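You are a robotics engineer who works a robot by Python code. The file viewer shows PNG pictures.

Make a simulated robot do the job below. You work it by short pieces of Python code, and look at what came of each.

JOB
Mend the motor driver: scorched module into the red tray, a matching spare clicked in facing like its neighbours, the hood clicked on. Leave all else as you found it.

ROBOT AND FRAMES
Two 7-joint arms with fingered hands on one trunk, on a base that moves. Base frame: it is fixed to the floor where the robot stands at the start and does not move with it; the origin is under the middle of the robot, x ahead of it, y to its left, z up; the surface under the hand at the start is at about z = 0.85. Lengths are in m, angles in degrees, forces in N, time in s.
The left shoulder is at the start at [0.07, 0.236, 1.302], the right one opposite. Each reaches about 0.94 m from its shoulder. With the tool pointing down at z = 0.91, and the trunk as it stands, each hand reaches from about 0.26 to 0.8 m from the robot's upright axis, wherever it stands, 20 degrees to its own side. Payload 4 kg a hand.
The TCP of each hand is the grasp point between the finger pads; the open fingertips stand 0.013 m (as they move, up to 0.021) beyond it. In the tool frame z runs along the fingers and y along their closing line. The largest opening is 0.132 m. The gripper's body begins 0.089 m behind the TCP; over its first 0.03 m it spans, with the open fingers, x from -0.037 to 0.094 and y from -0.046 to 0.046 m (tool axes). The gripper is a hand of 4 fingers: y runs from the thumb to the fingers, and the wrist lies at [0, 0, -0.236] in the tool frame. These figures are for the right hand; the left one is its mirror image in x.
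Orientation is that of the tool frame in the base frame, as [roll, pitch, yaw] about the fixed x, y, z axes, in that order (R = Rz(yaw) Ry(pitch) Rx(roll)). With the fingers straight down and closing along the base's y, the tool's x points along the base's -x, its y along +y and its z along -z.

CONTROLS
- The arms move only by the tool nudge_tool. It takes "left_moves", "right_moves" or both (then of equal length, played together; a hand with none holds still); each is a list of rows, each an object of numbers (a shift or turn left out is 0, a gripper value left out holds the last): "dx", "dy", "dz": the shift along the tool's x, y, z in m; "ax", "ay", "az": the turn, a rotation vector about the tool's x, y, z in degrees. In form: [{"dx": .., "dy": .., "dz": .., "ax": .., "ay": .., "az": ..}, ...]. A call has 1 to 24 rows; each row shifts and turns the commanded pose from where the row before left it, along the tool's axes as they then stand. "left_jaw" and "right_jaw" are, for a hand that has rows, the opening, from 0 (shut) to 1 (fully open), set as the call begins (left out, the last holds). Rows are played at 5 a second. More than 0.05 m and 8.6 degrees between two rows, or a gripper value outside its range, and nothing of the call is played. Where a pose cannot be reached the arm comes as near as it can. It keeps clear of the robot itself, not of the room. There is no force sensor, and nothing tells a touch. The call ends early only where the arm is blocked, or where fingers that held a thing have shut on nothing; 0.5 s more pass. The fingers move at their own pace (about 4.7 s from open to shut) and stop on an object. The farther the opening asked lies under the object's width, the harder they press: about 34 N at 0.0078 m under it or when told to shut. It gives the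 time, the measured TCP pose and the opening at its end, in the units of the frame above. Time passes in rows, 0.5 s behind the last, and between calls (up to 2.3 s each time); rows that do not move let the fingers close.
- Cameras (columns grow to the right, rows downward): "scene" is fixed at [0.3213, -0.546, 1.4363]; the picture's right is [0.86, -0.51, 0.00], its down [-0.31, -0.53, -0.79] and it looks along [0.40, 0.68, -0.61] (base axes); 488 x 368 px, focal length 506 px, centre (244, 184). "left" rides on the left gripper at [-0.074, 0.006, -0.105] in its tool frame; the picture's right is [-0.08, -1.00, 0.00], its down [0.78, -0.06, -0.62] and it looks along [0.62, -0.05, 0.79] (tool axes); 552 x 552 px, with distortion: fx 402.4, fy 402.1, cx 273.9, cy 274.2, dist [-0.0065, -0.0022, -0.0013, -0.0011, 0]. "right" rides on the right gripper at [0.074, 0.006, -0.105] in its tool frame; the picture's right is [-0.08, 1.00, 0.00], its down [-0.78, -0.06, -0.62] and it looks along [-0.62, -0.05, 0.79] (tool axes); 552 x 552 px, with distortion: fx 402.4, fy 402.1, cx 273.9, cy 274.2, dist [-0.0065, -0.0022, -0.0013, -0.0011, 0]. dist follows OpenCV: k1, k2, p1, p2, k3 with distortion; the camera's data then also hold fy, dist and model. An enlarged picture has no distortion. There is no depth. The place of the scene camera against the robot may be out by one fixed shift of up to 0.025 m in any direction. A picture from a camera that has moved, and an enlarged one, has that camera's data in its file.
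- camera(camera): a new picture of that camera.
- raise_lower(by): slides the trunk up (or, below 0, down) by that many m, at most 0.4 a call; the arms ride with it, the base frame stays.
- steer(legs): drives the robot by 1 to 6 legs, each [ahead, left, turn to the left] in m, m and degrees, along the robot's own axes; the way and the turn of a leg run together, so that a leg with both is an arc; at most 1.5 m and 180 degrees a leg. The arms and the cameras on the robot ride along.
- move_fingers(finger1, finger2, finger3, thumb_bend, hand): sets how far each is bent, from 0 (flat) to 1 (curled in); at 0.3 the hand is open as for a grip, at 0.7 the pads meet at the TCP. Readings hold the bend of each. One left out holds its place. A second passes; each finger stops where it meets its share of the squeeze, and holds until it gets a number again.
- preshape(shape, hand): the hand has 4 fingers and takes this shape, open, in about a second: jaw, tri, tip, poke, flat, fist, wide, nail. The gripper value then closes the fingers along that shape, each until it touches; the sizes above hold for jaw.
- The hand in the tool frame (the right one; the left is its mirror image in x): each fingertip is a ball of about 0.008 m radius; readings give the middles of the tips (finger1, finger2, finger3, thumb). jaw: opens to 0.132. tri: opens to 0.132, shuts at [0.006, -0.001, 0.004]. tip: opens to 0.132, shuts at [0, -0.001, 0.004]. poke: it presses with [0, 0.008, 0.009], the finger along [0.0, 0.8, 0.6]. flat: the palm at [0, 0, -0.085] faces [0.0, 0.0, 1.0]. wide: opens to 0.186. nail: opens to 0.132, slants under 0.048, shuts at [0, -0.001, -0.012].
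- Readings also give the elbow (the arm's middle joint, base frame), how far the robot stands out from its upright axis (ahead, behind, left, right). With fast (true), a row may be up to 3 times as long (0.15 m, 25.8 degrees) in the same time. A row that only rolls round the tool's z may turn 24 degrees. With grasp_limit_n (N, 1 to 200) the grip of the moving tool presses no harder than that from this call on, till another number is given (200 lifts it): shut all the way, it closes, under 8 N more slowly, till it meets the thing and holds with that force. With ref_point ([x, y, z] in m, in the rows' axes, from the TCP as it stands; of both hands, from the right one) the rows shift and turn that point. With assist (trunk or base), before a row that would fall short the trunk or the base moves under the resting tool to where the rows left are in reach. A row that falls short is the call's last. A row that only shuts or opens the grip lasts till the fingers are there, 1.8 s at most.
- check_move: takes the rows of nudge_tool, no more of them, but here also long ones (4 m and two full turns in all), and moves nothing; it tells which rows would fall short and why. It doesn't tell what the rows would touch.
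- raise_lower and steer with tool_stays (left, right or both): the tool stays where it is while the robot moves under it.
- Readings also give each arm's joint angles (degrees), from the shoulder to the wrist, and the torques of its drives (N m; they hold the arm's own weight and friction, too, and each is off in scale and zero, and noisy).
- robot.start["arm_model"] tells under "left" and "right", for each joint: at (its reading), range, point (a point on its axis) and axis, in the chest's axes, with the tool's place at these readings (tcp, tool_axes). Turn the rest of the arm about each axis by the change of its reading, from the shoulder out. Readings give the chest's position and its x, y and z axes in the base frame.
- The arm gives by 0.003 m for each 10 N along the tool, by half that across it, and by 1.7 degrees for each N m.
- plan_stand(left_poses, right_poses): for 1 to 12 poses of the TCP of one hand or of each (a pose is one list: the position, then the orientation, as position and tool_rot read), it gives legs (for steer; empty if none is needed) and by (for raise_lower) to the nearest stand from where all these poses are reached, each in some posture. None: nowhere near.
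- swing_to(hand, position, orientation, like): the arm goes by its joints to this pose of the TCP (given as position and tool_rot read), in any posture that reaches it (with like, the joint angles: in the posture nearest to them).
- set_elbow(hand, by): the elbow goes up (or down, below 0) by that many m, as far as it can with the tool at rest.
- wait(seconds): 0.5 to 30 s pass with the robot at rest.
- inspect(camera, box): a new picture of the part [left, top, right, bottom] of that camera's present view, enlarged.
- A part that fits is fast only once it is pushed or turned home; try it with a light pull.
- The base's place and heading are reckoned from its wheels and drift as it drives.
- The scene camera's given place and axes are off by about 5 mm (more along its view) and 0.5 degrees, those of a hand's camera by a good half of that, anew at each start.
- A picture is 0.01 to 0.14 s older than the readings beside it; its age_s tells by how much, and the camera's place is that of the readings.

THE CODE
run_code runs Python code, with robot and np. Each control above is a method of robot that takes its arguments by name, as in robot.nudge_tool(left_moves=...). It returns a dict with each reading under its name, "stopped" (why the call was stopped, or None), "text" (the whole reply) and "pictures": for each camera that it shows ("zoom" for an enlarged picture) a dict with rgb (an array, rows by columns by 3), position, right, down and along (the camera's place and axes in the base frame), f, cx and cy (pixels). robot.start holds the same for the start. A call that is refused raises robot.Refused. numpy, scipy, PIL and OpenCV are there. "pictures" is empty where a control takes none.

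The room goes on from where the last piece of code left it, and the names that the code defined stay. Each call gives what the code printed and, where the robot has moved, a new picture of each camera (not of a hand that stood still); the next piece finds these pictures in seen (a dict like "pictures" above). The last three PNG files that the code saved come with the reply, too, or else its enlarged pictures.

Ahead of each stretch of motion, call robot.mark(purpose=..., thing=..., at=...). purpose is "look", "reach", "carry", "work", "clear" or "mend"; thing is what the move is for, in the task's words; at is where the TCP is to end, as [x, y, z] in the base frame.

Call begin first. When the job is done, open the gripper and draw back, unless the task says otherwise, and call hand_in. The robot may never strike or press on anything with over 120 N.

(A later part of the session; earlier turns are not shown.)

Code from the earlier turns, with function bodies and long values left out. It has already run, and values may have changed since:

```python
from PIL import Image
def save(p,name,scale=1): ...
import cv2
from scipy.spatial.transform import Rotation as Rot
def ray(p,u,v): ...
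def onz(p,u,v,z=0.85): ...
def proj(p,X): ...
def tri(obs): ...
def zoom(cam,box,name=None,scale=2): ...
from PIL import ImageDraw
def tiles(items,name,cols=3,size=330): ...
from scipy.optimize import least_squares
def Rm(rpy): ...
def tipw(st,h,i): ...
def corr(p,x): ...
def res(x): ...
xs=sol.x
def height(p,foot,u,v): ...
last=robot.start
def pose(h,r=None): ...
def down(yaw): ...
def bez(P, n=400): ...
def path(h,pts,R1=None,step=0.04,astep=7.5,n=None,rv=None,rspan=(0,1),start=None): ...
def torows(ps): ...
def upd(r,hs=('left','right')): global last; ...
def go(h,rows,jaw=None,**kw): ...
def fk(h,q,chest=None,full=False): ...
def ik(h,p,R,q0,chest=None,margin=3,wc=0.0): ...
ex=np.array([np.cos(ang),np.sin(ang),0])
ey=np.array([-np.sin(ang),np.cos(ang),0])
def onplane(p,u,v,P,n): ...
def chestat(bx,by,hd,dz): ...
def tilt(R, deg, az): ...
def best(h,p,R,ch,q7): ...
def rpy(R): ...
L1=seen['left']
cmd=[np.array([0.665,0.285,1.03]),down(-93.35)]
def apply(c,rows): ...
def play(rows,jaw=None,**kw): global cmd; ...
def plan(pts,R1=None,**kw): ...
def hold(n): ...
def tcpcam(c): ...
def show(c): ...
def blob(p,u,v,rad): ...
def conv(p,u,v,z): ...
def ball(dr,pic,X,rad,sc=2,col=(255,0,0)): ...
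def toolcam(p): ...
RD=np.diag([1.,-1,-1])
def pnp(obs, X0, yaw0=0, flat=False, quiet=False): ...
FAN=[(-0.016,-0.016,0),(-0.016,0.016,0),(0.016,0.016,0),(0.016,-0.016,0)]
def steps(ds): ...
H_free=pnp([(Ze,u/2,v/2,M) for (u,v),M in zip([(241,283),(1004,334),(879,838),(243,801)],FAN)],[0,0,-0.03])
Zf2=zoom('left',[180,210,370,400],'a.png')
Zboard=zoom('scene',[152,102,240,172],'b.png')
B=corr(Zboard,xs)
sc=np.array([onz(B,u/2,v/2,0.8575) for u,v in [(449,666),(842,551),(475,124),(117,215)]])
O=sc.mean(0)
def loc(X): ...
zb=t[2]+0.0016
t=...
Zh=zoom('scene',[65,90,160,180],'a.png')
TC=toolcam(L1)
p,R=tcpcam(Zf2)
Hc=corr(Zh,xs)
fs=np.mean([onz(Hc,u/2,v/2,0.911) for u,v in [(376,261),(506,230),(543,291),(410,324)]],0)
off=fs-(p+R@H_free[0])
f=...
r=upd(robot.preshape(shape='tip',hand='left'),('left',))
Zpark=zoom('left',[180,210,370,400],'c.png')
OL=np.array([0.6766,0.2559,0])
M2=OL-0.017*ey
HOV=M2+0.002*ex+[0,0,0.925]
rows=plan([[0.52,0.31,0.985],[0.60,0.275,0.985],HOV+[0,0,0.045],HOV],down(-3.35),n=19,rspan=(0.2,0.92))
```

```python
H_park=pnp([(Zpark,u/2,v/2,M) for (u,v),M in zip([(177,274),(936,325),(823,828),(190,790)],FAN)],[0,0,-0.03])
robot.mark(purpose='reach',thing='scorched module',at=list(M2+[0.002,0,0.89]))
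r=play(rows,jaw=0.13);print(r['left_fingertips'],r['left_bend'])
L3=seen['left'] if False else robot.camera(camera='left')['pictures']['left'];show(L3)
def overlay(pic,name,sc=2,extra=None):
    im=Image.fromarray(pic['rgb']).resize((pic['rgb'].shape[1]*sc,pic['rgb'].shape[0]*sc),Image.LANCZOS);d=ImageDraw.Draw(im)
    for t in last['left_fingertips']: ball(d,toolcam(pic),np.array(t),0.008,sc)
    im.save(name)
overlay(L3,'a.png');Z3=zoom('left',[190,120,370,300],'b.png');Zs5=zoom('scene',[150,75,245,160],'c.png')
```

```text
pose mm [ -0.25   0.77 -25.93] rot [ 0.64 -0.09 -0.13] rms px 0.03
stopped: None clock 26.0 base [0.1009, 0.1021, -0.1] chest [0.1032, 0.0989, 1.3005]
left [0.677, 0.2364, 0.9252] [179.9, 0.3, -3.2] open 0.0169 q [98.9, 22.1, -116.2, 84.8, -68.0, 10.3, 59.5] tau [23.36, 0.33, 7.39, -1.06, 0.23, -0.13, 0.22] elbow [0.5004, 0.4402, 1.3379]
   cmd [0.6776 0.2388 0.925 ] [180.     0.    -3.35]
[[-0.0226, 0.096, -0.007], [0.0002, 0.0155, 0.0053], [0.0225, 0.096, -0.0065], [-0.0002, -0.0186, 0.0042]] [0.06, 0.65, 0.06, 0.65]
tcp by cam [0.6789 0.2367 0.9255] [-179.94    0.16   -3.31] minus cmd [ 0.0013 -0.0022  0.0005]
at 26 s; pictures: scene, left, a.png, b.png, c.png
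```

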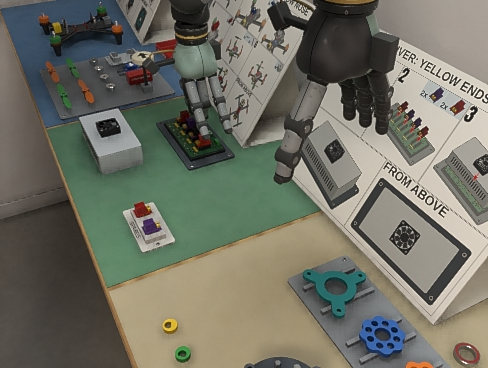

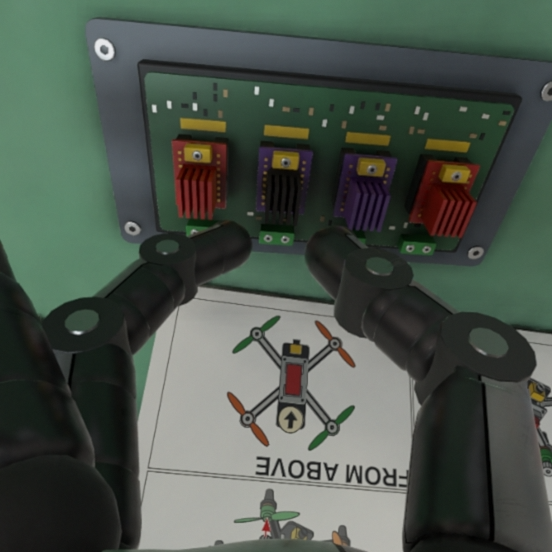

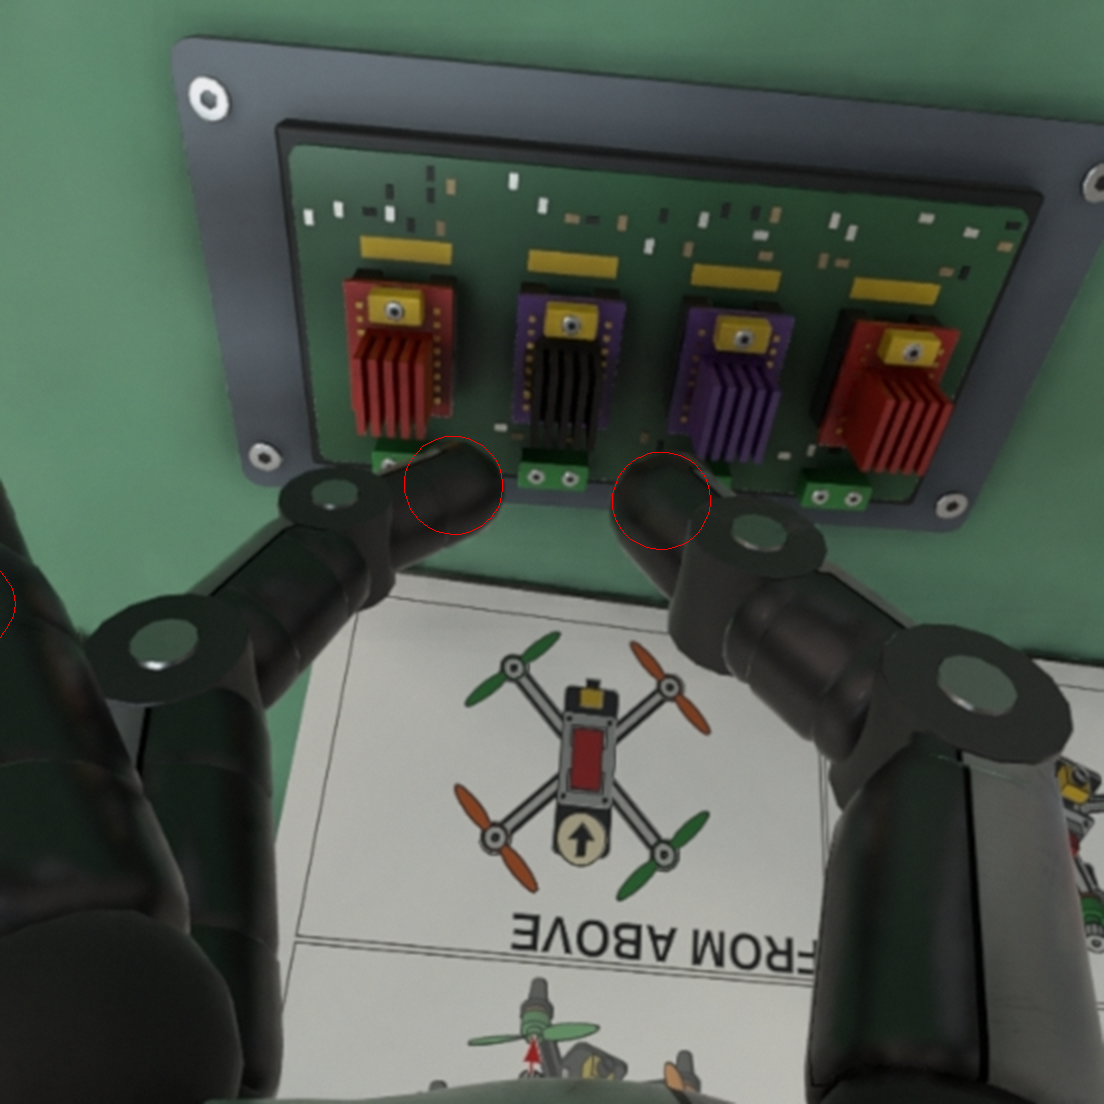

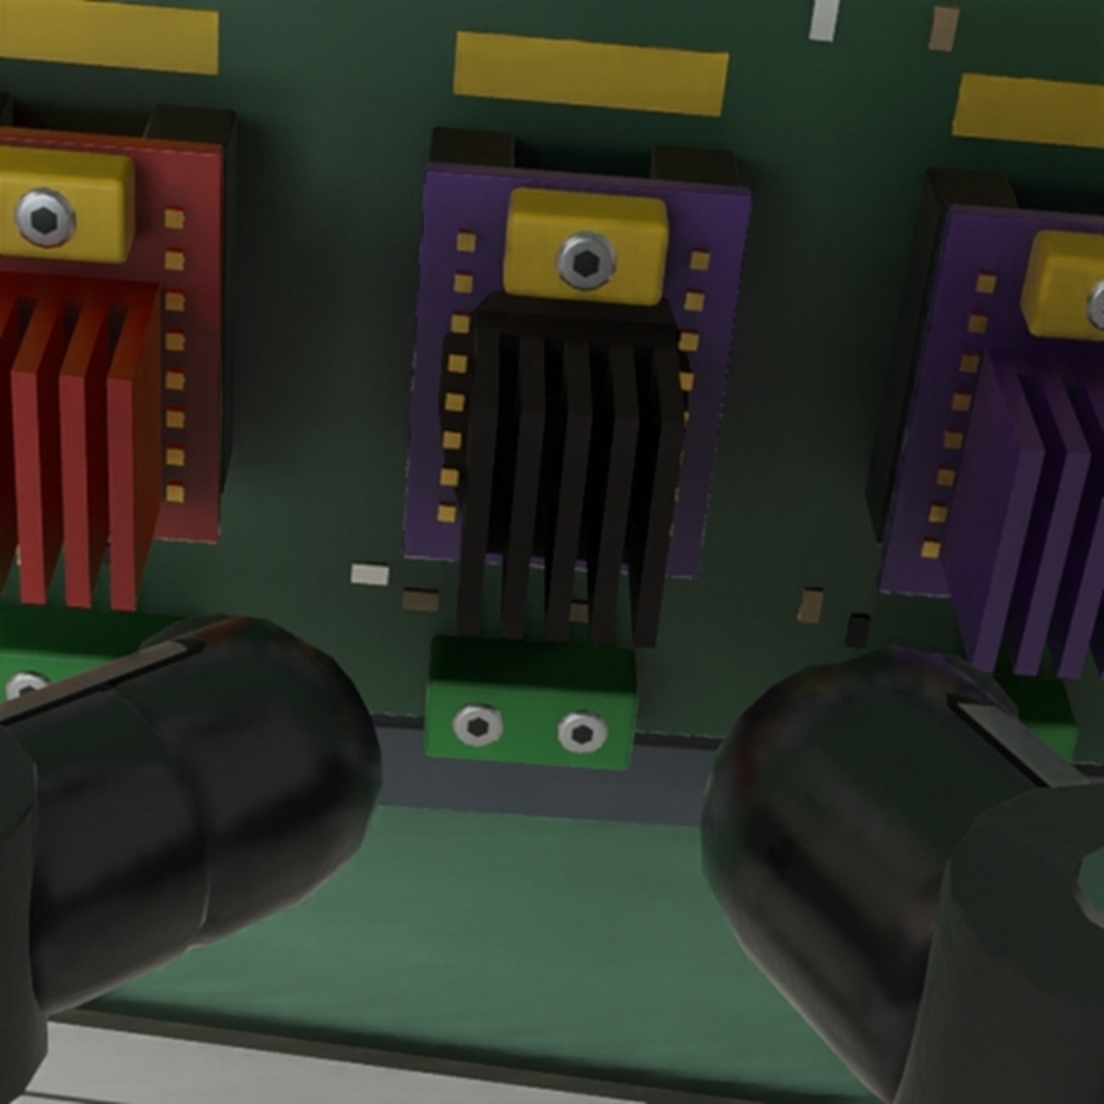

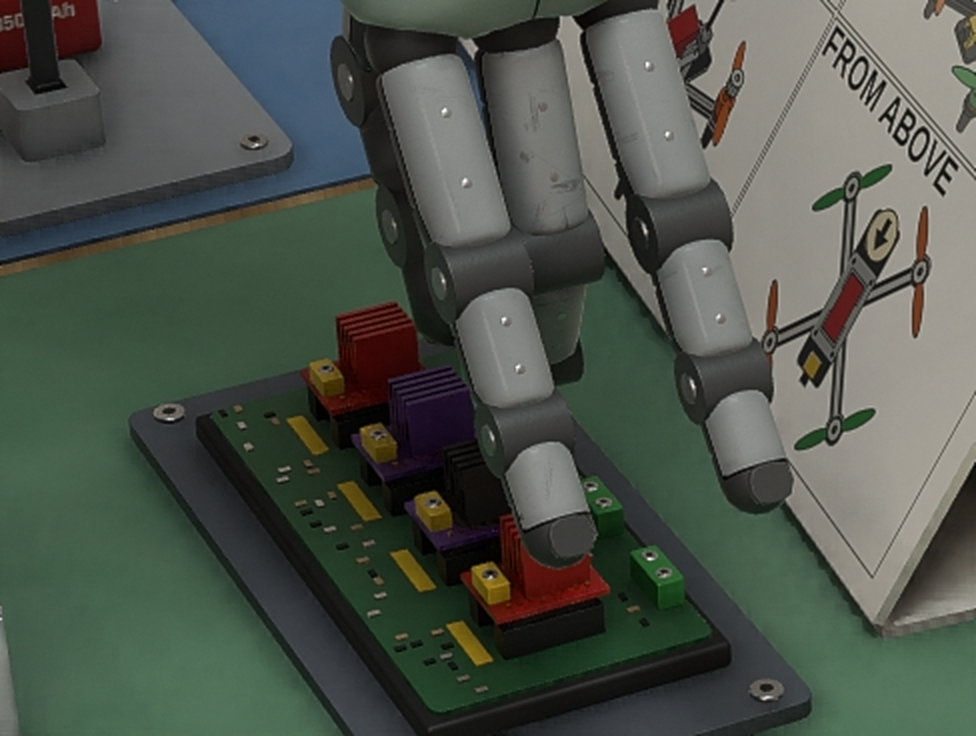

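```python
Z3a=zoom('left',[80,20,340,280],'a.png');Z3b=zoom('left',[312,50,552,290],'b.png');Z3c=zoom('left',[232,130,336,234],'c.png')
cmd3=[cmd[0].copy(),cmd[1].copy()]
```

```text
at 26 s; pictures: a.png, b.png, c.png
```

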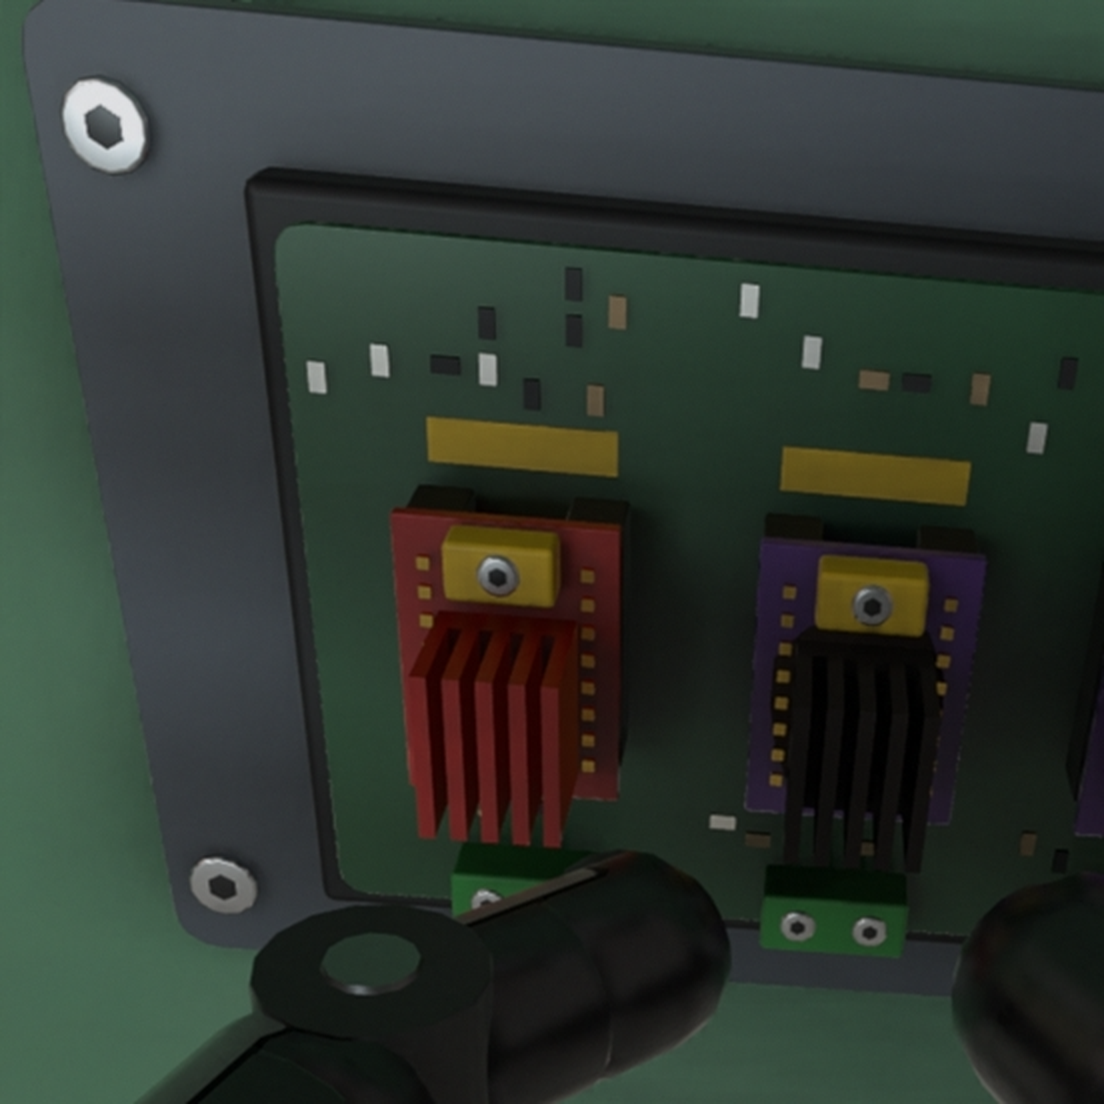

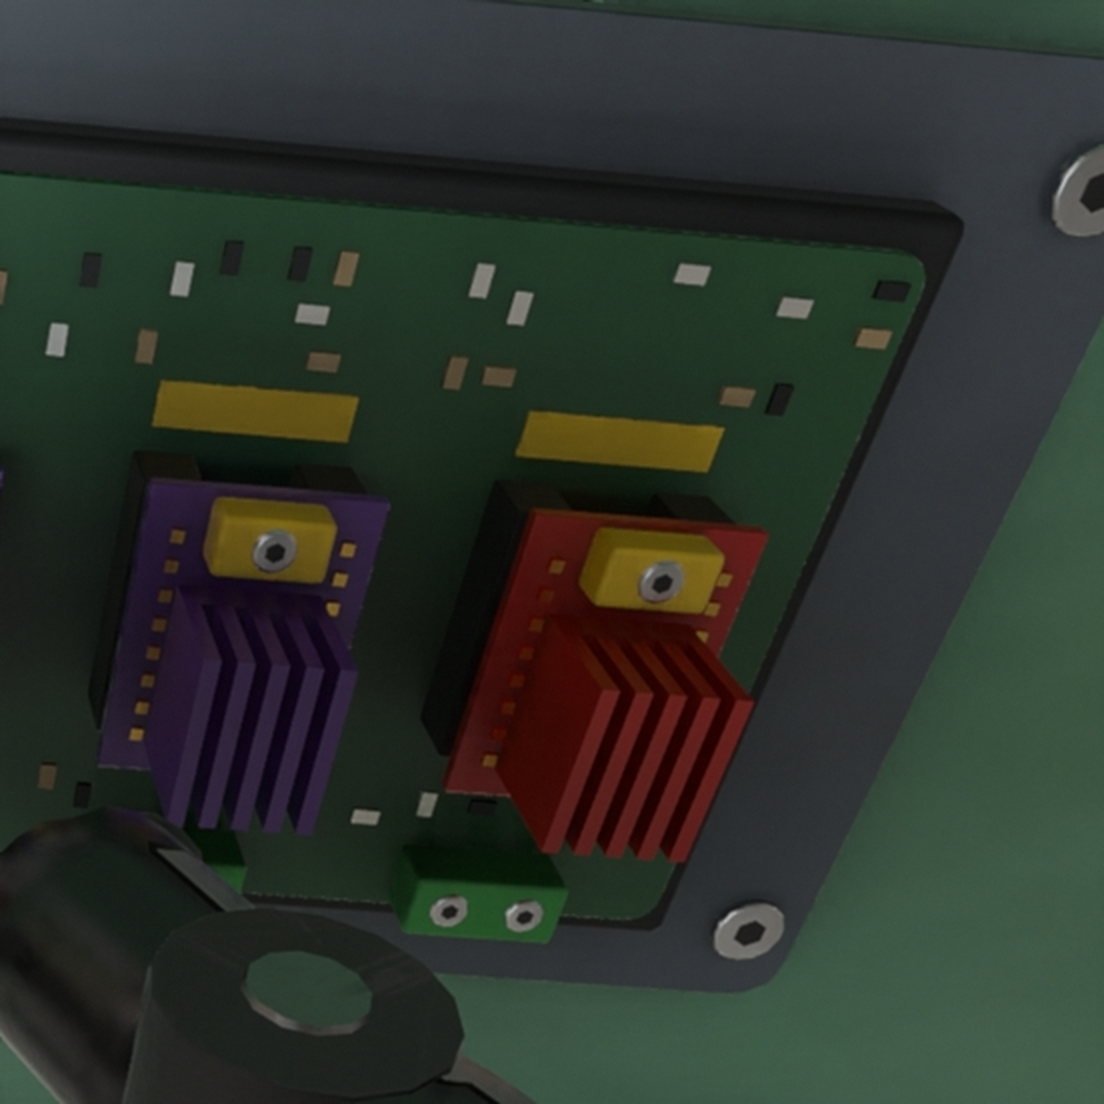

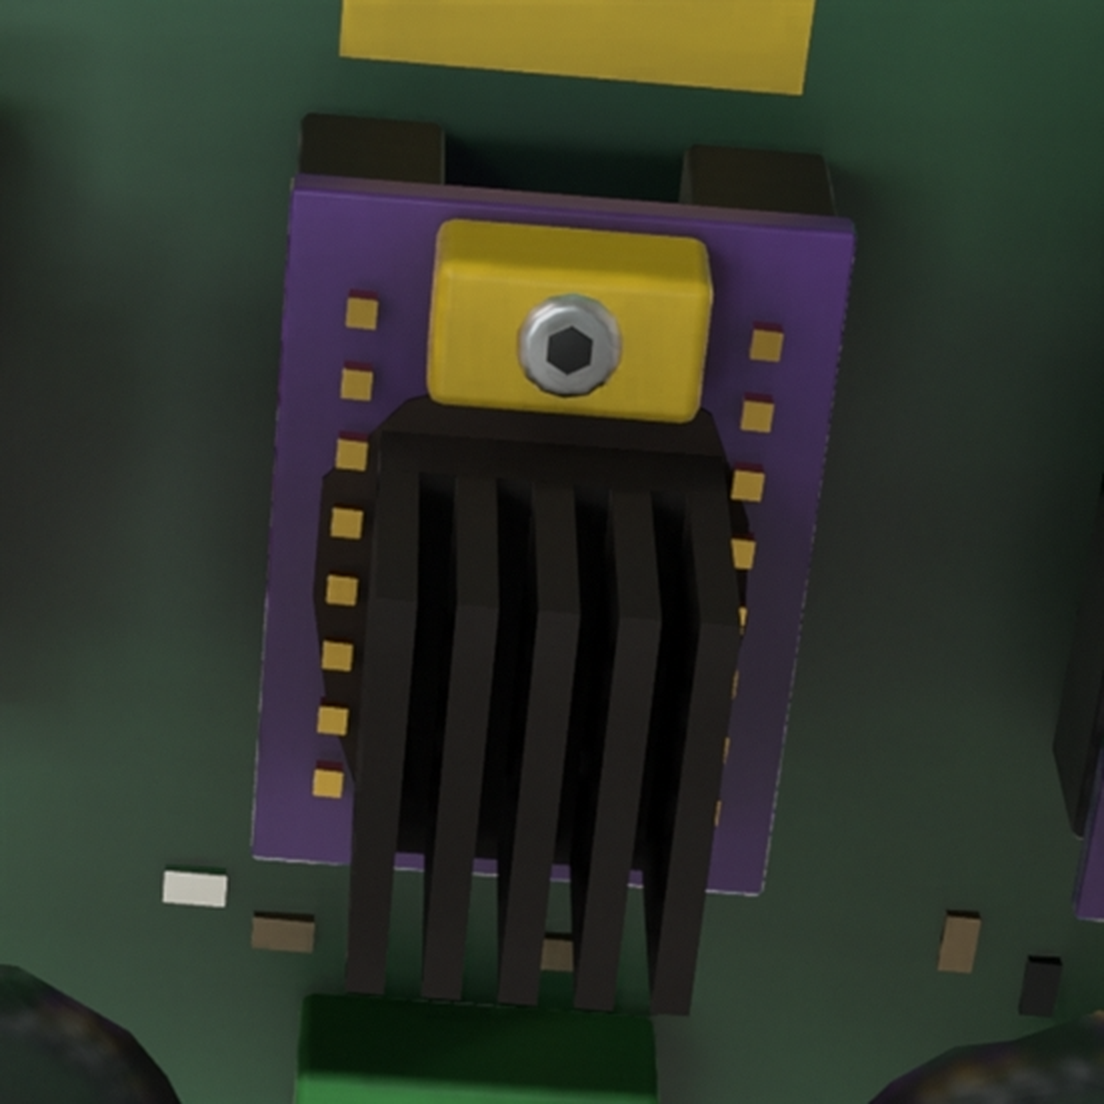

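```python
def O2(p,u,v,M): return (p,u/2,v/2,np.array(M)/1000.)
PS=[(-40,-89,0),(40,-89,0),(40,89,0),(-40,89,0)]
tB,RB=pnp([O2(Z3a,103.5,126.5,PS[0]),O2(Z3a,222,887,PS[1]),O2(Z3b,750,933,PS[2]),O2(Z3b,1101,192,PS[3])],[0,-0.017,0.07])
def camin(p,t,R):
    q=toolcam(p);q['position']=R.T@(q['position']-t)
    for k in('right','down','along'): q[k]=R.T@q[k]
    return q
# scene camera in board frame
def fs_(x):
    q=corr(B,np.r_[x[:3],0,0,0]);Rr=Rot.from_euler('z',x[3],degrees=True).as_matrix()
    return np.concatenate([proj(q,O+Rr@np.array(M)/1000)-np.array(uv)/2 for M,uv in zip(PS,[(449,666),(842,551),(475,124),(117,215)])])
s=least_squares(fs_,[1e-4,1e-4,1e-4,-3.35]);print(s.x,s.fun);xb=s.x
def scenein(p):
    q=corr(corr(p,xs),np.r_[xb[:3],0,0,0]);Rr=Rot.from_euler('z',xb[3],degrees=True).as_matrix()
    q['position']=Rr.T@(q['position']-O)
    for k in('right','down','along'): q[k]=Rr.T@q[k]
    return q
Ba,Bb,Bc,Bs=camin(Z3a,tB,RB),camin(Z3b,tB,RB),camin(Z3c,tB,RB),scenein(Zboard)
for nm,(c,u,v),(us,vs) in [('tr1',(Ba,497,577),(506,414)),('tr2',(Ba,872,607),(436,326)),('tr3',(Bb,275,552),(370,243)),('tr4',(Bb,662,583),(307,163)),('sink1',(Ba,411,673),(547,378)),('sink1b',(Ba,419,837),(625,357)),('sink3',(Bb,205,659),(406,206)),('pcb1',(Ba,390,513),(511,470)),('mark1',(Ba,426,417),(489,525)),('mark2',(Ba,783,447),(421,436)),('mark3',(Bb,161,380),(355,350))]:
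    X,e=tri([(c,u/2,v/2),(Bs,us/2,vs/2)]);print(nm,(X*1000).round(2),round(e[0]*1000,2))
def sh(c,dy): q=dict(c);q['position']=c['position']-np.array([0,dy/1000,0]);return q
for nm,pts in dict(tr=[(497,577),(872,607),(275,552),(662,583)],pcbA=[(390,513),(762,543),(148,485),(532,515)],pcbB=[(621,530),(985,560),(390,503),(768,533)],markA=[(426,417),(783,447),(161,380),(529,411)],markB=[(618,433),(970,462),(359,397),(725,427)],markC=[(618,477),(966,505),(348,442),(709,472)],markD=[(428,461),(780,490),(152,426),(515,457)],sinkD=[(419,837),(785,864),(166,826),(542,852)],sinkC=[(559,846),(921,872),(312,835),(684,861)]).items():
    X,e=tri([(sh(c,dy),u/2,v/2) for c,dy,(u,v) in zip([Ba,Ba,Bb,Bb],[-51,-17,17,51],pts)]);print(nm,(X*1000).round(2),(np.array(e)*1000).round(2))
```

```text
pose mm [ -1.68 -20.61  68.3 ] rot [0.21 0.26 0.18] rms px 0.07
[-0.0005 -0.001   0.0007 -3.3393] [-0.1647  0.0715  0.0969 -0.2563  0.1198 -0.0071 -0.0371  0.2072]
tr1 [-10.81 -51.1   24.1 ] 0.15
tr2 [-10.87 -17.04  24.32] 0.12
tr3 [-10.84  17.01  24.27] 0.04
tr4 [-10.81  50.97  24.43] 0.04
sink1 [ -4.94 -57.39  33.7 ] 0.23
sink1b [ 11.07 -57.63  33.91] 0.09
sink3 [-5.23 10.4  34.58] 0.07
pcb1 [-14.27 -61.45  18.93] 0.43
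mark1 [-19.17 -60.1    7.1 ] 0.19
mark2 [-19.02 -26.09   6.92] 0.1
mark3 [-19.06   7.98   7.03] 0.03
tr [-10.85  -0.05  24.49] [0.03 0.04 0.04 0.03]
pcbA [-13.6  -10.6   18.37] [0.05 0.14 0.14 0.05]
pcbB [-13.92  10.46  18.86] [0.09 0.15 0.08 0.02]
markA [-19.03  -9.1    7.17] [0.04 0.04 0.06 0.05]
markB [-19.11   9.05   7.36] [0.07 0.09 0.01 0.06]
markC [-14.96   9.13   7.43] [0.06 0.02 0.04 0.03]
markD [-14.89  -9.13   7.33] [0.02 0.02 0.05 0.05]
sinkD [11.1  -6.5  34.13] [0.1  0.18 0.1  0.04]
sinkC [10.91  6.5  34.18] [0.06 0.08 0.06 0.05]
at 26 s; pictures: none, as the robot has not moved
```

```python
def fitball(pic,pts,X0,r=None):
    c=toolcam(pic);D=[ray(c,u/2,v/2) for u,v in pts]
    def f(x):
        X=np.array([x[0],x[1],X0[2]])/1000
        return [np.linalg.norm(np.cross(d,X-o))*1000-(r or x[2]) for o,d in D]+[1e-4*(x[2]-8)]
    s=least_squares(f,[X0[0],X0[1],8.]);print(s.x.round(2),np.abs(s.fun).max().round(2));return s.x
fp=[(245,617),(300,636),(340,672),(370,720),(382,770),(375,810),(355,848)];tp=[(895,648),(830,660),(770,690),(725,740),(703,800),(705,860)]
for r_ in (None,8,8.5): fitball(Z3,fp,[0,15.5,5.0],r_);fitball(Z3,tp,[0,-18.6,4.0],r_)
for nm,(u,v),x,tip in [('f',(335,493),-0.009,(0.0155,0.005)),('th',(760,533),-0.0095,(-0.0186,0.004))]:
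    X=onplane(toolcam(L3),u/2,v/2,np.array([x,0,0]),np.array([1.,0,0]));d=np.array(tip)-X[1:];print(nm,X,np.degrees(np.arctan2(d[0],d[1])).round(1))
print('sink top centre in tool',(tB+RB@np.array([3,-17,34])/1000)*1000)
```

```text
[ 1.06 15.42  8.13] 0.16
[  1.59 -20.05   9.75] 0.12
[ 0.97 15.28  8.  ] 0.16
[  0.07 -18.27   8.  ] 0.64
[ 1.31 15.81  8.  ] 0.23
[  0.51 -18.78   8.  ] 0.45
f [-0.009   0.0305 -0.0121] -41.1
th [-0.0095 -0.0287 -0.0159] 26.8
sink top centre in tool [ 1.1145 -3.4802 34.3449]
at 26 s; pictures: none, as the robot has not moved
```

```python
def tmove(d,fr,rot=(0,0,0)):
    return [dict(dx=d[0]*f/1000,dy=d[1]*f/1000,dz=d[2]*f/1000,ax=rot[0]*f,ay=rot[1]*f,az=rot[2]*f) for f in fr]
r=play(tmove([-1.9,-2.0,25.7],[0.25,0.35,0.27,0.13]),jaw=0.13-0.0031/0.132);print(r['left_fingertips'])
Z4=zoom('left',[120,100,440,420],'a.png');show(Z4);Z4c=zoom('left',[205,140,355,290],'b.png')
```

```text
stopped: None clock 27.0 base [0.1009, 0.1021, -0.1] chest [0.1032, 0.099, 1.3005]
left [0.6765, 0.24, 0.9003] [-179.9, 0.3, -3.3] open 0.0143 q [96.3, 22.1, -116.9, 83.9, -66.2, 8.4, 58.9] tau [23.04, 0.36, 7.59, -0.7, 0.23, -0.13, 0.26] elbow [0.5024, 0.44, 1.3214]
   cmd [0.6758 0.2409 0.8993] [180.     0.    -3.35]
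[[-0.0235, 0.1024, -0.0122], [0.0001, 0.0156, 0.0048], [0.0228, 0.1031, -0.0125], [-0.0001, -0.0171, 0.0032]]
tcp by cam [0.6768 0.2401 0.9008] [179.94   0.18  -3.38] minus cmd [ 0.001  -0.0008  0.0015]
at 27 s; pictures: scene, left, a.png, b.png
```

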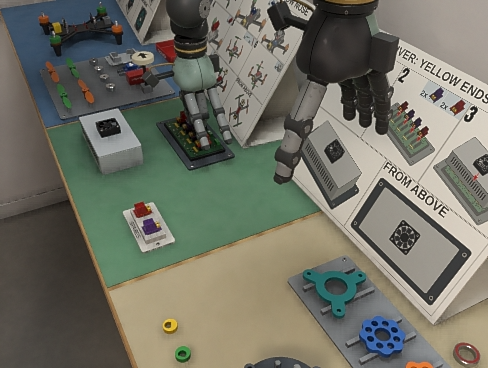

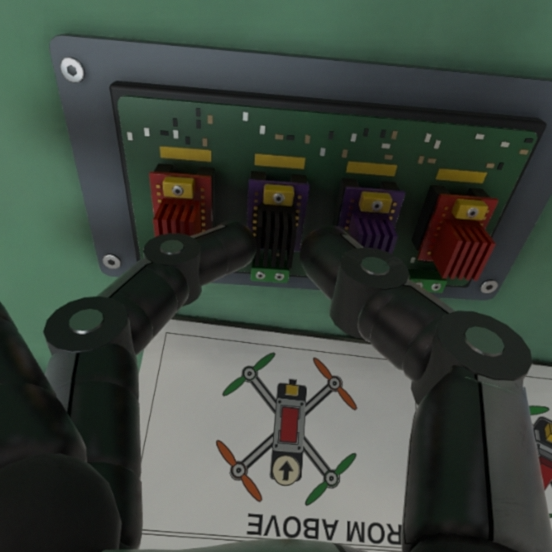

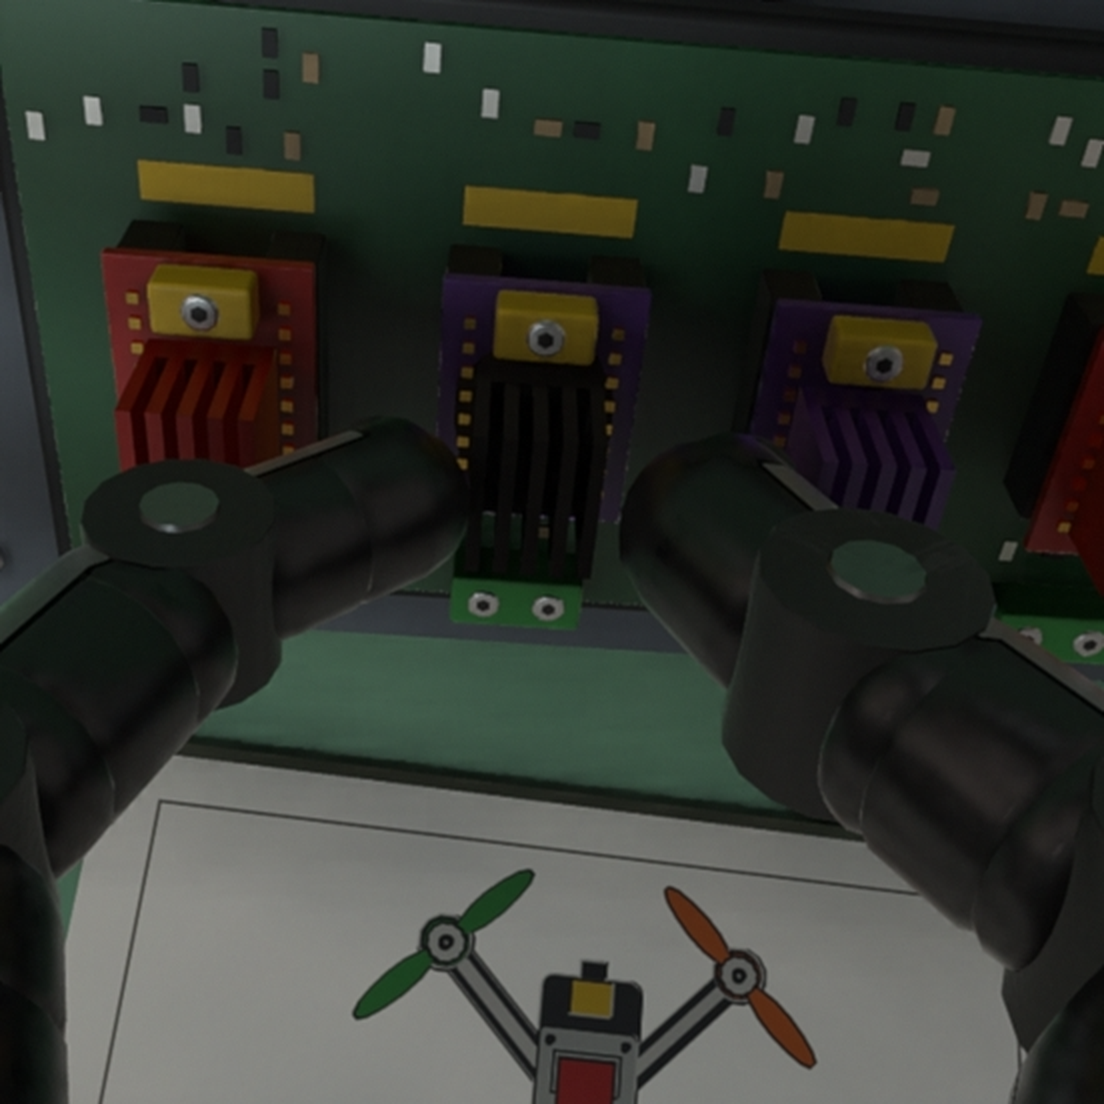

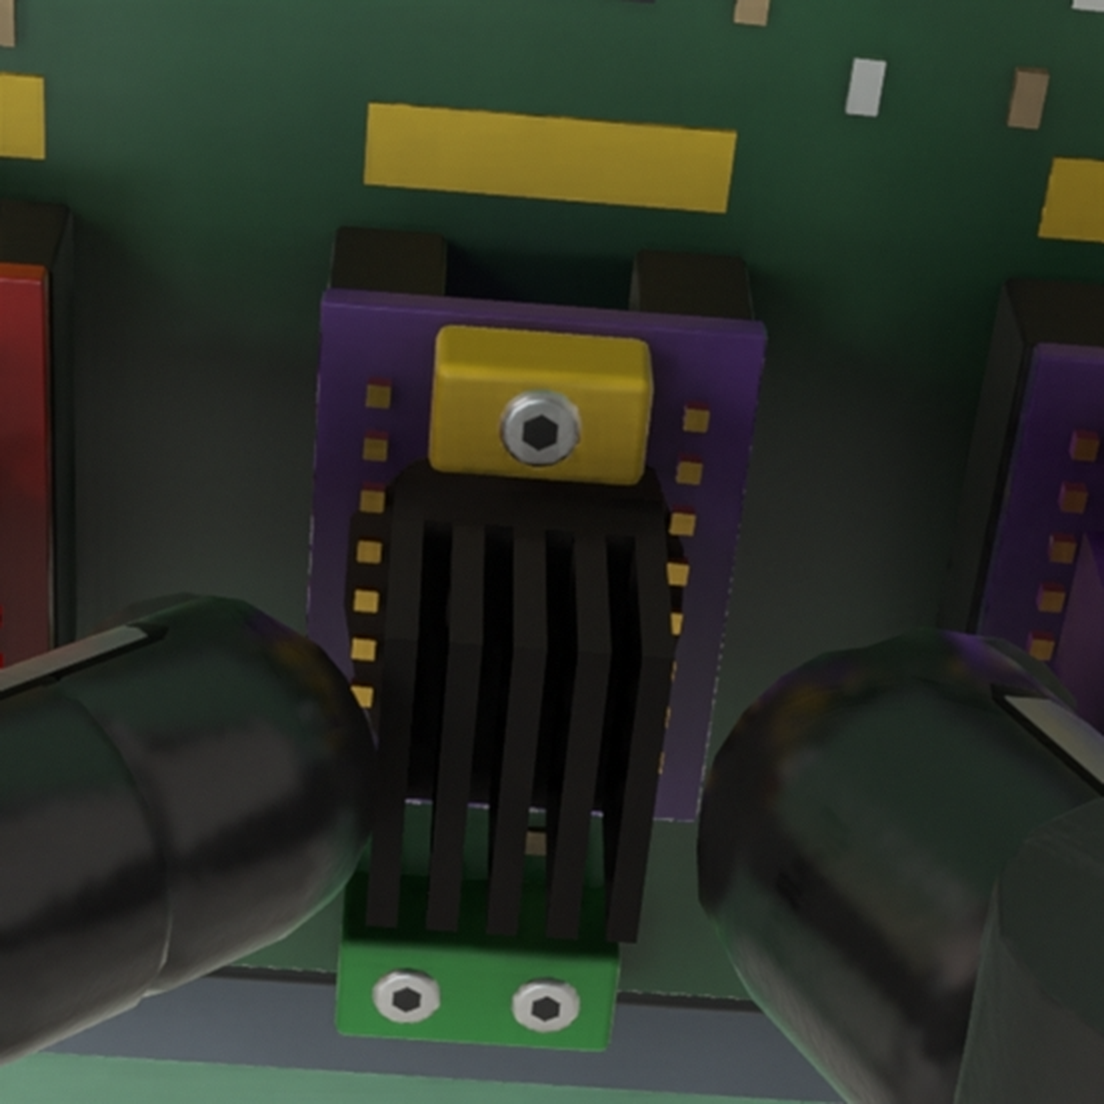

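```python
def projN(p,X):
    X=X-np.array(p['position']);c=np.stack([X@p['right'],X@p['down'],X@p['along']],-1);x=c[...,0]/c[...,2];y=c[...,1]/c[...,2]
    if p.get('dist') is not None:
        k1,k2,p1,p2,k3=p['dist']; r2=x*x+y*y; s=1+k1*r2+k2*r2*r2
        x,y=x*s+2*p1*x*y+p2*(r2+2*x*x), y*s+p1*(r2+2*y*y)+2*p2*x*y
    return p['cx']+p['f']*x,p['cy']+p.get('fy',p['f'])*y
def ortho(c,M,hx,hy,res=0.1):
    gx,gy=np.meshgrid(np.arange(-round(hx/res),round(hx/res)+1)*res,np.arange(-round(hy/res),round(hy/res)+1)*res,indexing='ij')
    X=(np.array(M)+np.stack([gx,gy,0*gx],-1))/1000;u,v=projN(c,X)
    if u.min()<0 or v.min()<0 or u.max()>c['rgb'].shape[1] or v.max()>c['rgb'].shape[0]: return None
    return cv2.remap(c['rgb'].astype(np.float32),(u-0.5).astype(np.float32),(v-0.5).astype(np.float32),cv2.INTER_CUBIC)
ref=camin(L3,tB,RB)
LM=[((-17,y,7.1),3.2,10.5) for y in(-51,-17,17,51)]+[((-10.85,y,24.3),1.7,1.7) for y in(-51,17,51)]+[(p,4.5,4.5) for p in PS[:3]]
for c,u,v in [(Ba,797,927),(Ba,869,933),(Bb,449,912),(Bb,525,917)]: LM.append((tuple(onz(c,u/2,v/2,0.0157)*1000),2.1,2.1))
for c,u,v in [(Ba,750,301),(Ba,812,353),(Ba,1037,438),(Bb,182,279),(Ba,379,361),(Bb,520,309)]: LM.append((tuple(onz(c,u/2,v/2,0.0077)*1000),2.3,1.8))
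TPL=[ortho(ref,*l) for l in LM]
def track(pic,t,R,search=4,quiet=False):
    for it,srch in enumerate((search,1.0,0.6)):
        c=camin(pic,t,R);obs=[]
        for (M,hx,hy),tp in zip(LM,TPL):
            im=ortho(c,M,hx+srch,hy+srch)
            if im is None: continue
            m=cv2.matchTemplate(im,tp,cv2.TM_CCOEFF_NORMED);i,j=np.unravel_index(m.argmax(),m.shape)
            if m.max()<0.75 or i in(0,m.shape[0]-1) or j in(0,m.shape[1]-1): continue
            di=0.5*(m[i-1,j]-m[i+1,j])/(m[i-1,j]-2*m[i,j]+m[i+1,j]);dj=0.5*(m[i,j-1]-m[i,j+1])/(m[i,j-1]-2*m[i,j]+m[i,j+1])
            X=(np.array(M)+[(i+di-(m.shape[0]-1)/2)*0.1,(j+dj-(m.shape[1]-1)/2)*0.1,0])/1000
            obs.append((*proj(c,X),np.array(M)/1000))
        tc=toolcam(pic)
        def f(x): return np.concatenate([proj(tc,t+x[:3]/1000+Rot.from_rotvec(np.radians(x[3:])).as_matrix()@R@M)-[u,v] for u,v,M in obs])
        s=least_squares(f,np.zeros(6)+1e-3,loss='soft_l1',f_scale=0.3,diff_step=1e-1 if False else None)
        t=t+s.x[:3]/1000;R=Rot.from_rotvec(np.radians(s.x[3:])).as_matrix()@R
    if not quiet: print('board',(t*1000).round(2),np.degrees(Rot.from_matrix(R@RD).as_rotvec()).round(2),'n',len(obs),'rms',np.sqrt(np.mean(s.fun**2)).round(2),'seat top (0,-17,34) in tool',((t+R@np.array([0,-17,34])/1000)*1000).round(2))
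    return t,R
track(L3,tB+[0.001,0.001,0.001],RB)
L4=seen['left'];t4,R4=track(L4,tB-np.array([-1.9,-2,25.7])/1000,RB)
fitball(Z4c,[(195,595),(245,600),(300,635),(345,683),(372,740),(376,790)],[0,15,5.0],8);fitball(Z4c,[(925,630),(850,642),(775,675),(725,735),(700,800),(698,860)],[0,-17,3.8],9)
```

```text
board [ -1.68 -20.61  68.3 ] [0.21 0.26 0.18] n 20 rms 0.0 seat top (0,-17,34) in tool [-1.89 -3.49 34.36]
board [  0.65 -17.78  42.93] [0.26 0.18 0.15] n 19 rms 0.12 seat top (0,-17,34) in tool [ 0.5  -0.63  9.  ]
[ 0.94 13.96  8.  ] 0.15
[  0.77 -17.62   8.  ] 0.15
at 27 s; pictures: none, as the robot has not moved
```

```python
d=np.array([0.5,0.7,7.8])
r=play(tmove([0.5,0.7,2.8],[1])+tmove([0,0,5.0],[0.6,0.4]));print(r['left_fingertips'])
def cam(): return robot.camera(camera='left')['pictures']['left']
L5=cam();show(L5);t5,R5=track(L5,t4-d/1000,R4);Z5=zoom('left',[190,140,370,320],'a.png')
```

```text
stopped: None clock 27.9 base [0.1009, 0.1021, -0.1] chest [0.1022, 0.0994, 1.3004]
left [0.6761, 0.2385, 0.8937] [179.8, 0.2, -3.1] open 0.0143 q [95.6, 21.8, -117.0, 83.2, -65.7, 8.1, 58.6] tau [20.72, -0.12, 6.41, -1.14, 0.4, -0.02, 0.19] elbow [0.5041, 0.4419, 1.3188]
   cmd [0.6763 0.2402 0.8915] [180.     0.    -3.35]
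[[-0.0235, 0.1024, -0.0122], [0.0001, 0.0132, 0.0043], [0.0228, 0.1031, -0.0125], [-0.0001, -0.0171, 0.0032]]
tcp by cam [0.6765 0.2381 0.894 ] [179.83   0.18  -3.31] minus cmd [ 0.0002 -0.0021  0.0025]
board [ -0.15 -18.82  37.21] [0.35 0.02 0.18] n 19 rms 0.14 seat top (0,-17,34) in tool [-0.22 -1.62  3.31]
at 28 s; pictures: scene, left, a.png
```

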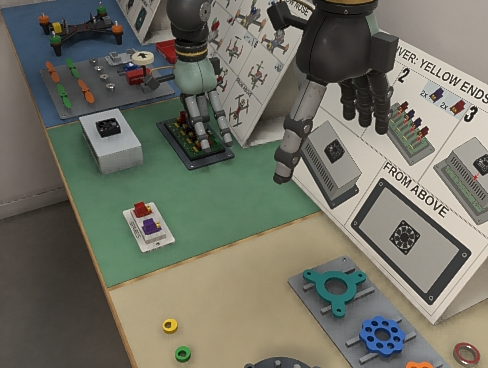

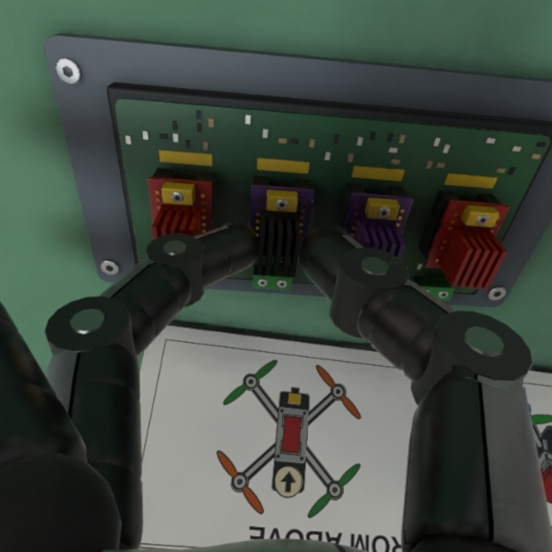

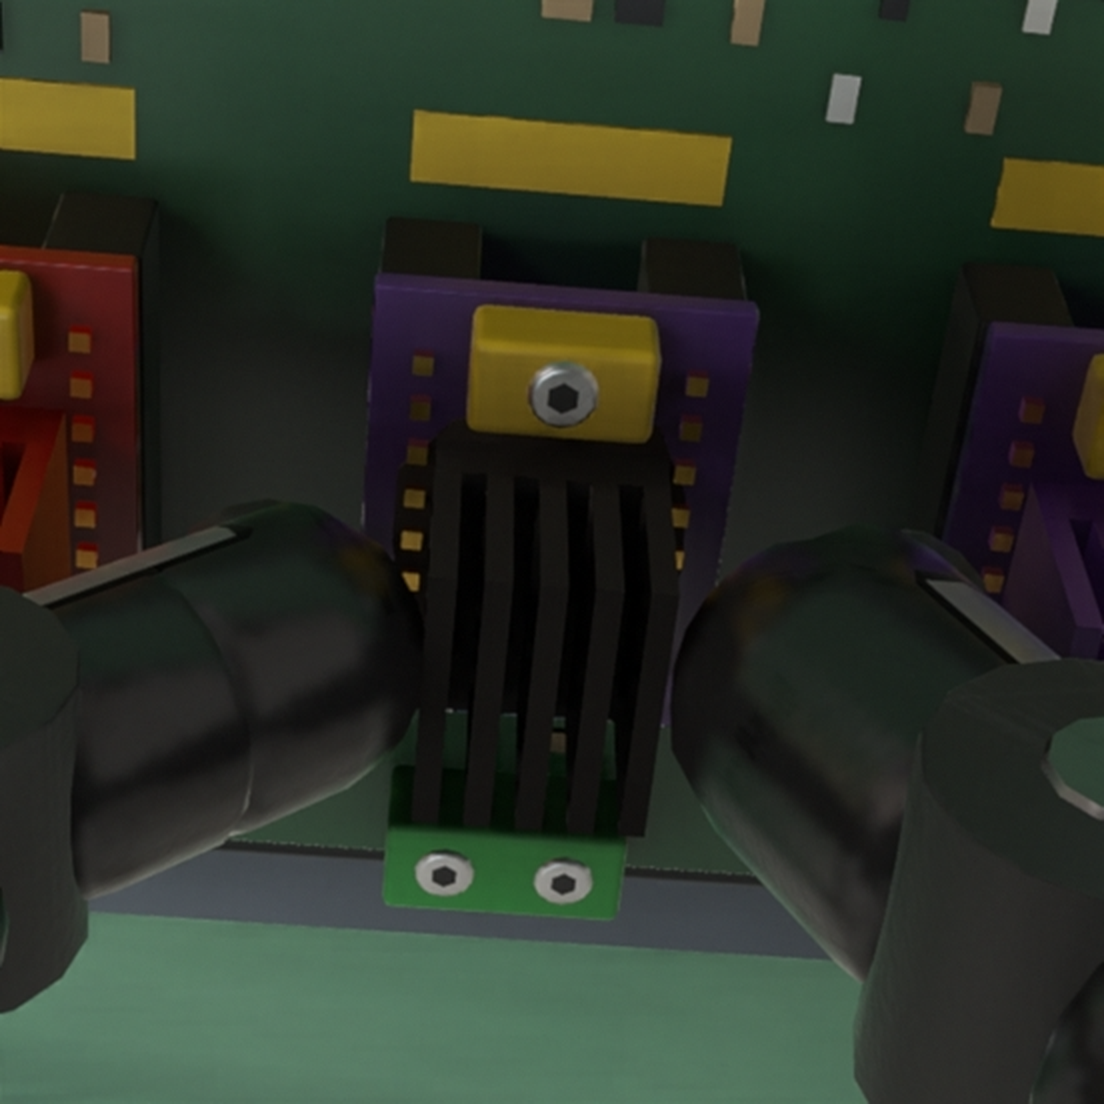

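```python
r=play(hold(3),jaw=0.0,grasp_limit_n=25);print(r['left_fingertips'],r['left_bend'])
L6=cam();show(L6);t6,R6=track(L6,t5,R5);Z6=zoom('left',[190,140,370,320],'a.png')
```

```text
stopped: None clock 29.4 base [0.1009, 0.1021, -0.1] chest [0.1033, 0.0988, 1.3007]
left [0.6757, 0.2393, 0.8922] [179.8, 0.3, -3.1] open 0.0114 q [95.4, 21.8, -117.0, 83.2, -65.6, 8.0, 58.6] tau [22.31, 0.61, 7.38, -0.64, 0.01, 0.1, 0.23] elbow [0.5027, 0.4375, 1.3175]
   cmd [0.6763 0.2402 0.8915] [180.     0.    -3.35]
[[-0.0235, 0.0861, 0.0001], [-0.0002, 0.011, 0.0033], [0.0233, 0.0864, 0.0008], [0.0004, -0.0128, 0.0012]] [0.18, 0.69, 0.18, 0.67]
tcp by cam [0.6781 0.239  0.8924] [179.84   0.19  -3.38] minus cmd [ 0.0018 -0.0012  0.0009]
board [  0.09 -18.62  35.23] [0.37 0.06 0.15] n 19 rms 0.13 seat top (0,-17,34) in tool [ 0.01 -1.4   1.34]
at 29 s; pictures: scene, left, a.png
```

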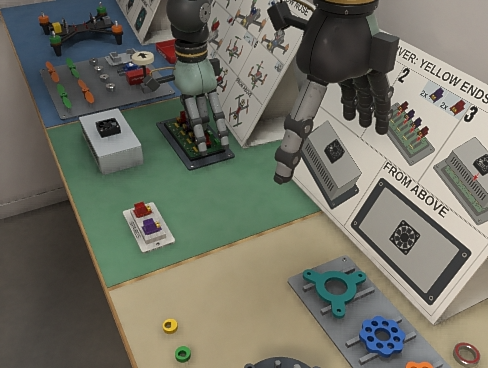

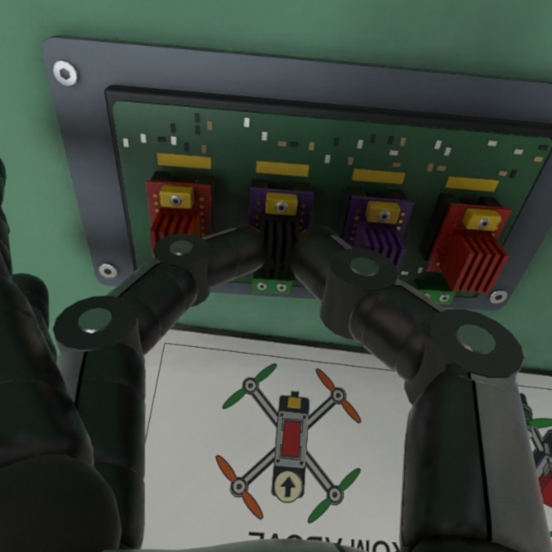

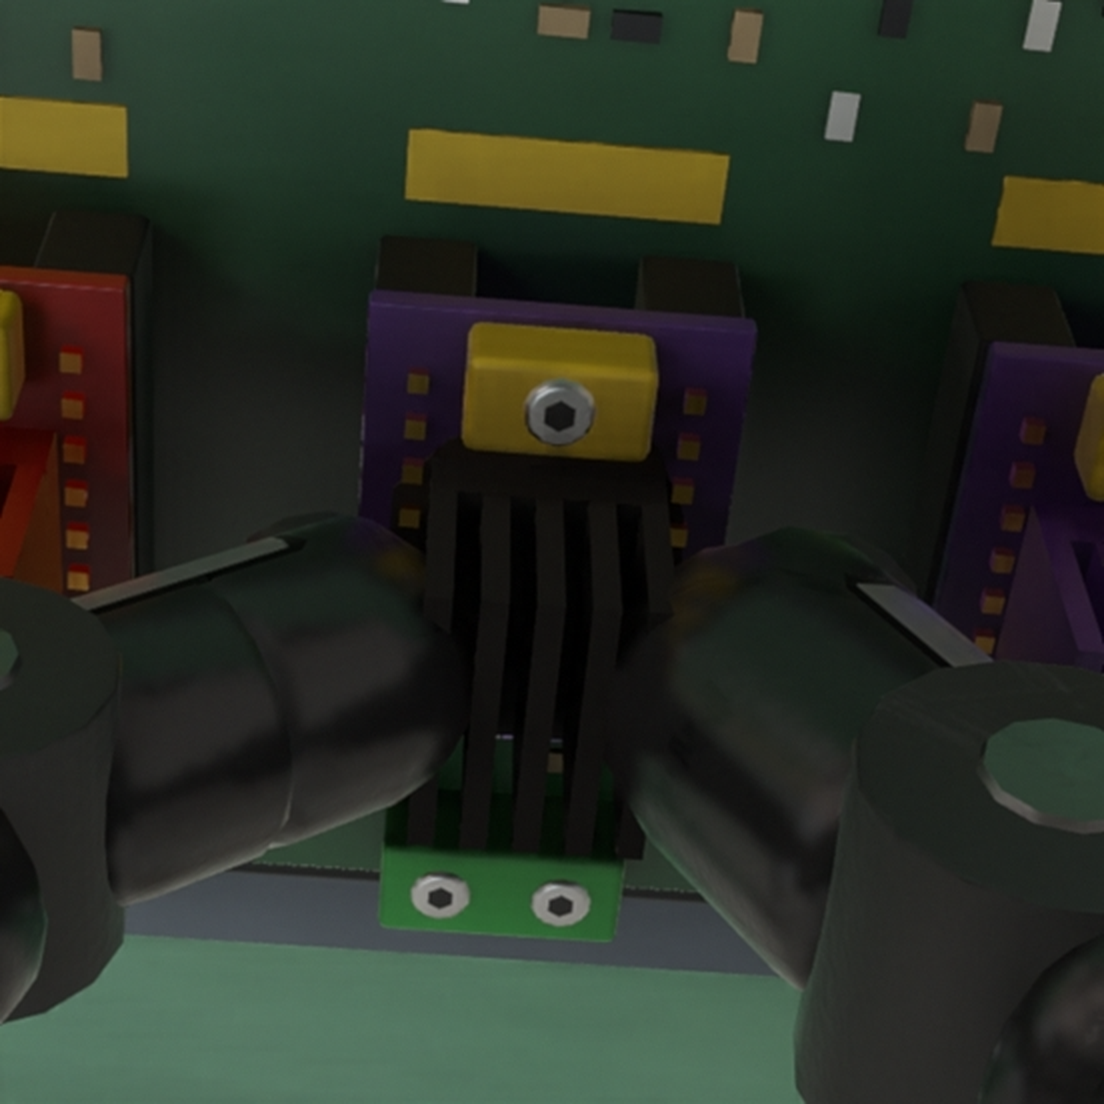

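```python
cmd_seat=[cmd[0].copy(),cmd[1].copy()]
robot.mark(purpose='work',thing='scorched module',at=list(cmd[0]+[0,0,0.018]))
r=play(tmove([0,0,-1],[2,2,2,2,3,3,4]));print(r['left_fingertips'],r['left_bend'])
L7=cam();show(L7);t7,R7=track(L7,t6+[0,0,0.018],R6);Z7=zoom('left',[190,140,370,320],'a.png');zoom('scene',[150,85,245,170],'b.png')
```

```text
stopped: None clock 31.3 base [0.1009, 0.1021, -0.1] chest [0.103, 0.0987, 1.3007]
left [0.6762, 0.2387, 0.9098] [179.9, 0.2, -3.3] open 0.0114 q [97.0, 22.3, -116.2, 84.3, -67.2, 8.8, 58.9] tau [23.37, 0.33, 7.75, -1.03, 0.08, -0.08, 0.27] elbow [0.4999, 0.4394, 1.3275]
   cmd [0.6763 0.2402 0.9095] [180.     0.    -3.35]
[[-0.0235, 0.0783, 0.0031], [-0.0002, 0.011, 0.0033], [0.0226, 0.0781, 0.0042], [0.0004, -0.0128, 0.0012]] [0.26, 0.69, 0.26, 0.67]
tcp by cam [0.6766 0.2394 0.9098] [179.91   0.16  -3.25] minus cmd [ 0.0003 -0.0008  0.0003]
board [ -0.11 -18.53  52.75] [0.27 0.08 0.12] n 18 rms 0.11 seat top (0,-17,34) in tool [-0.2  -1.38 18.83]
at 31 s; pictures: scene, left, a.png, b.png
```

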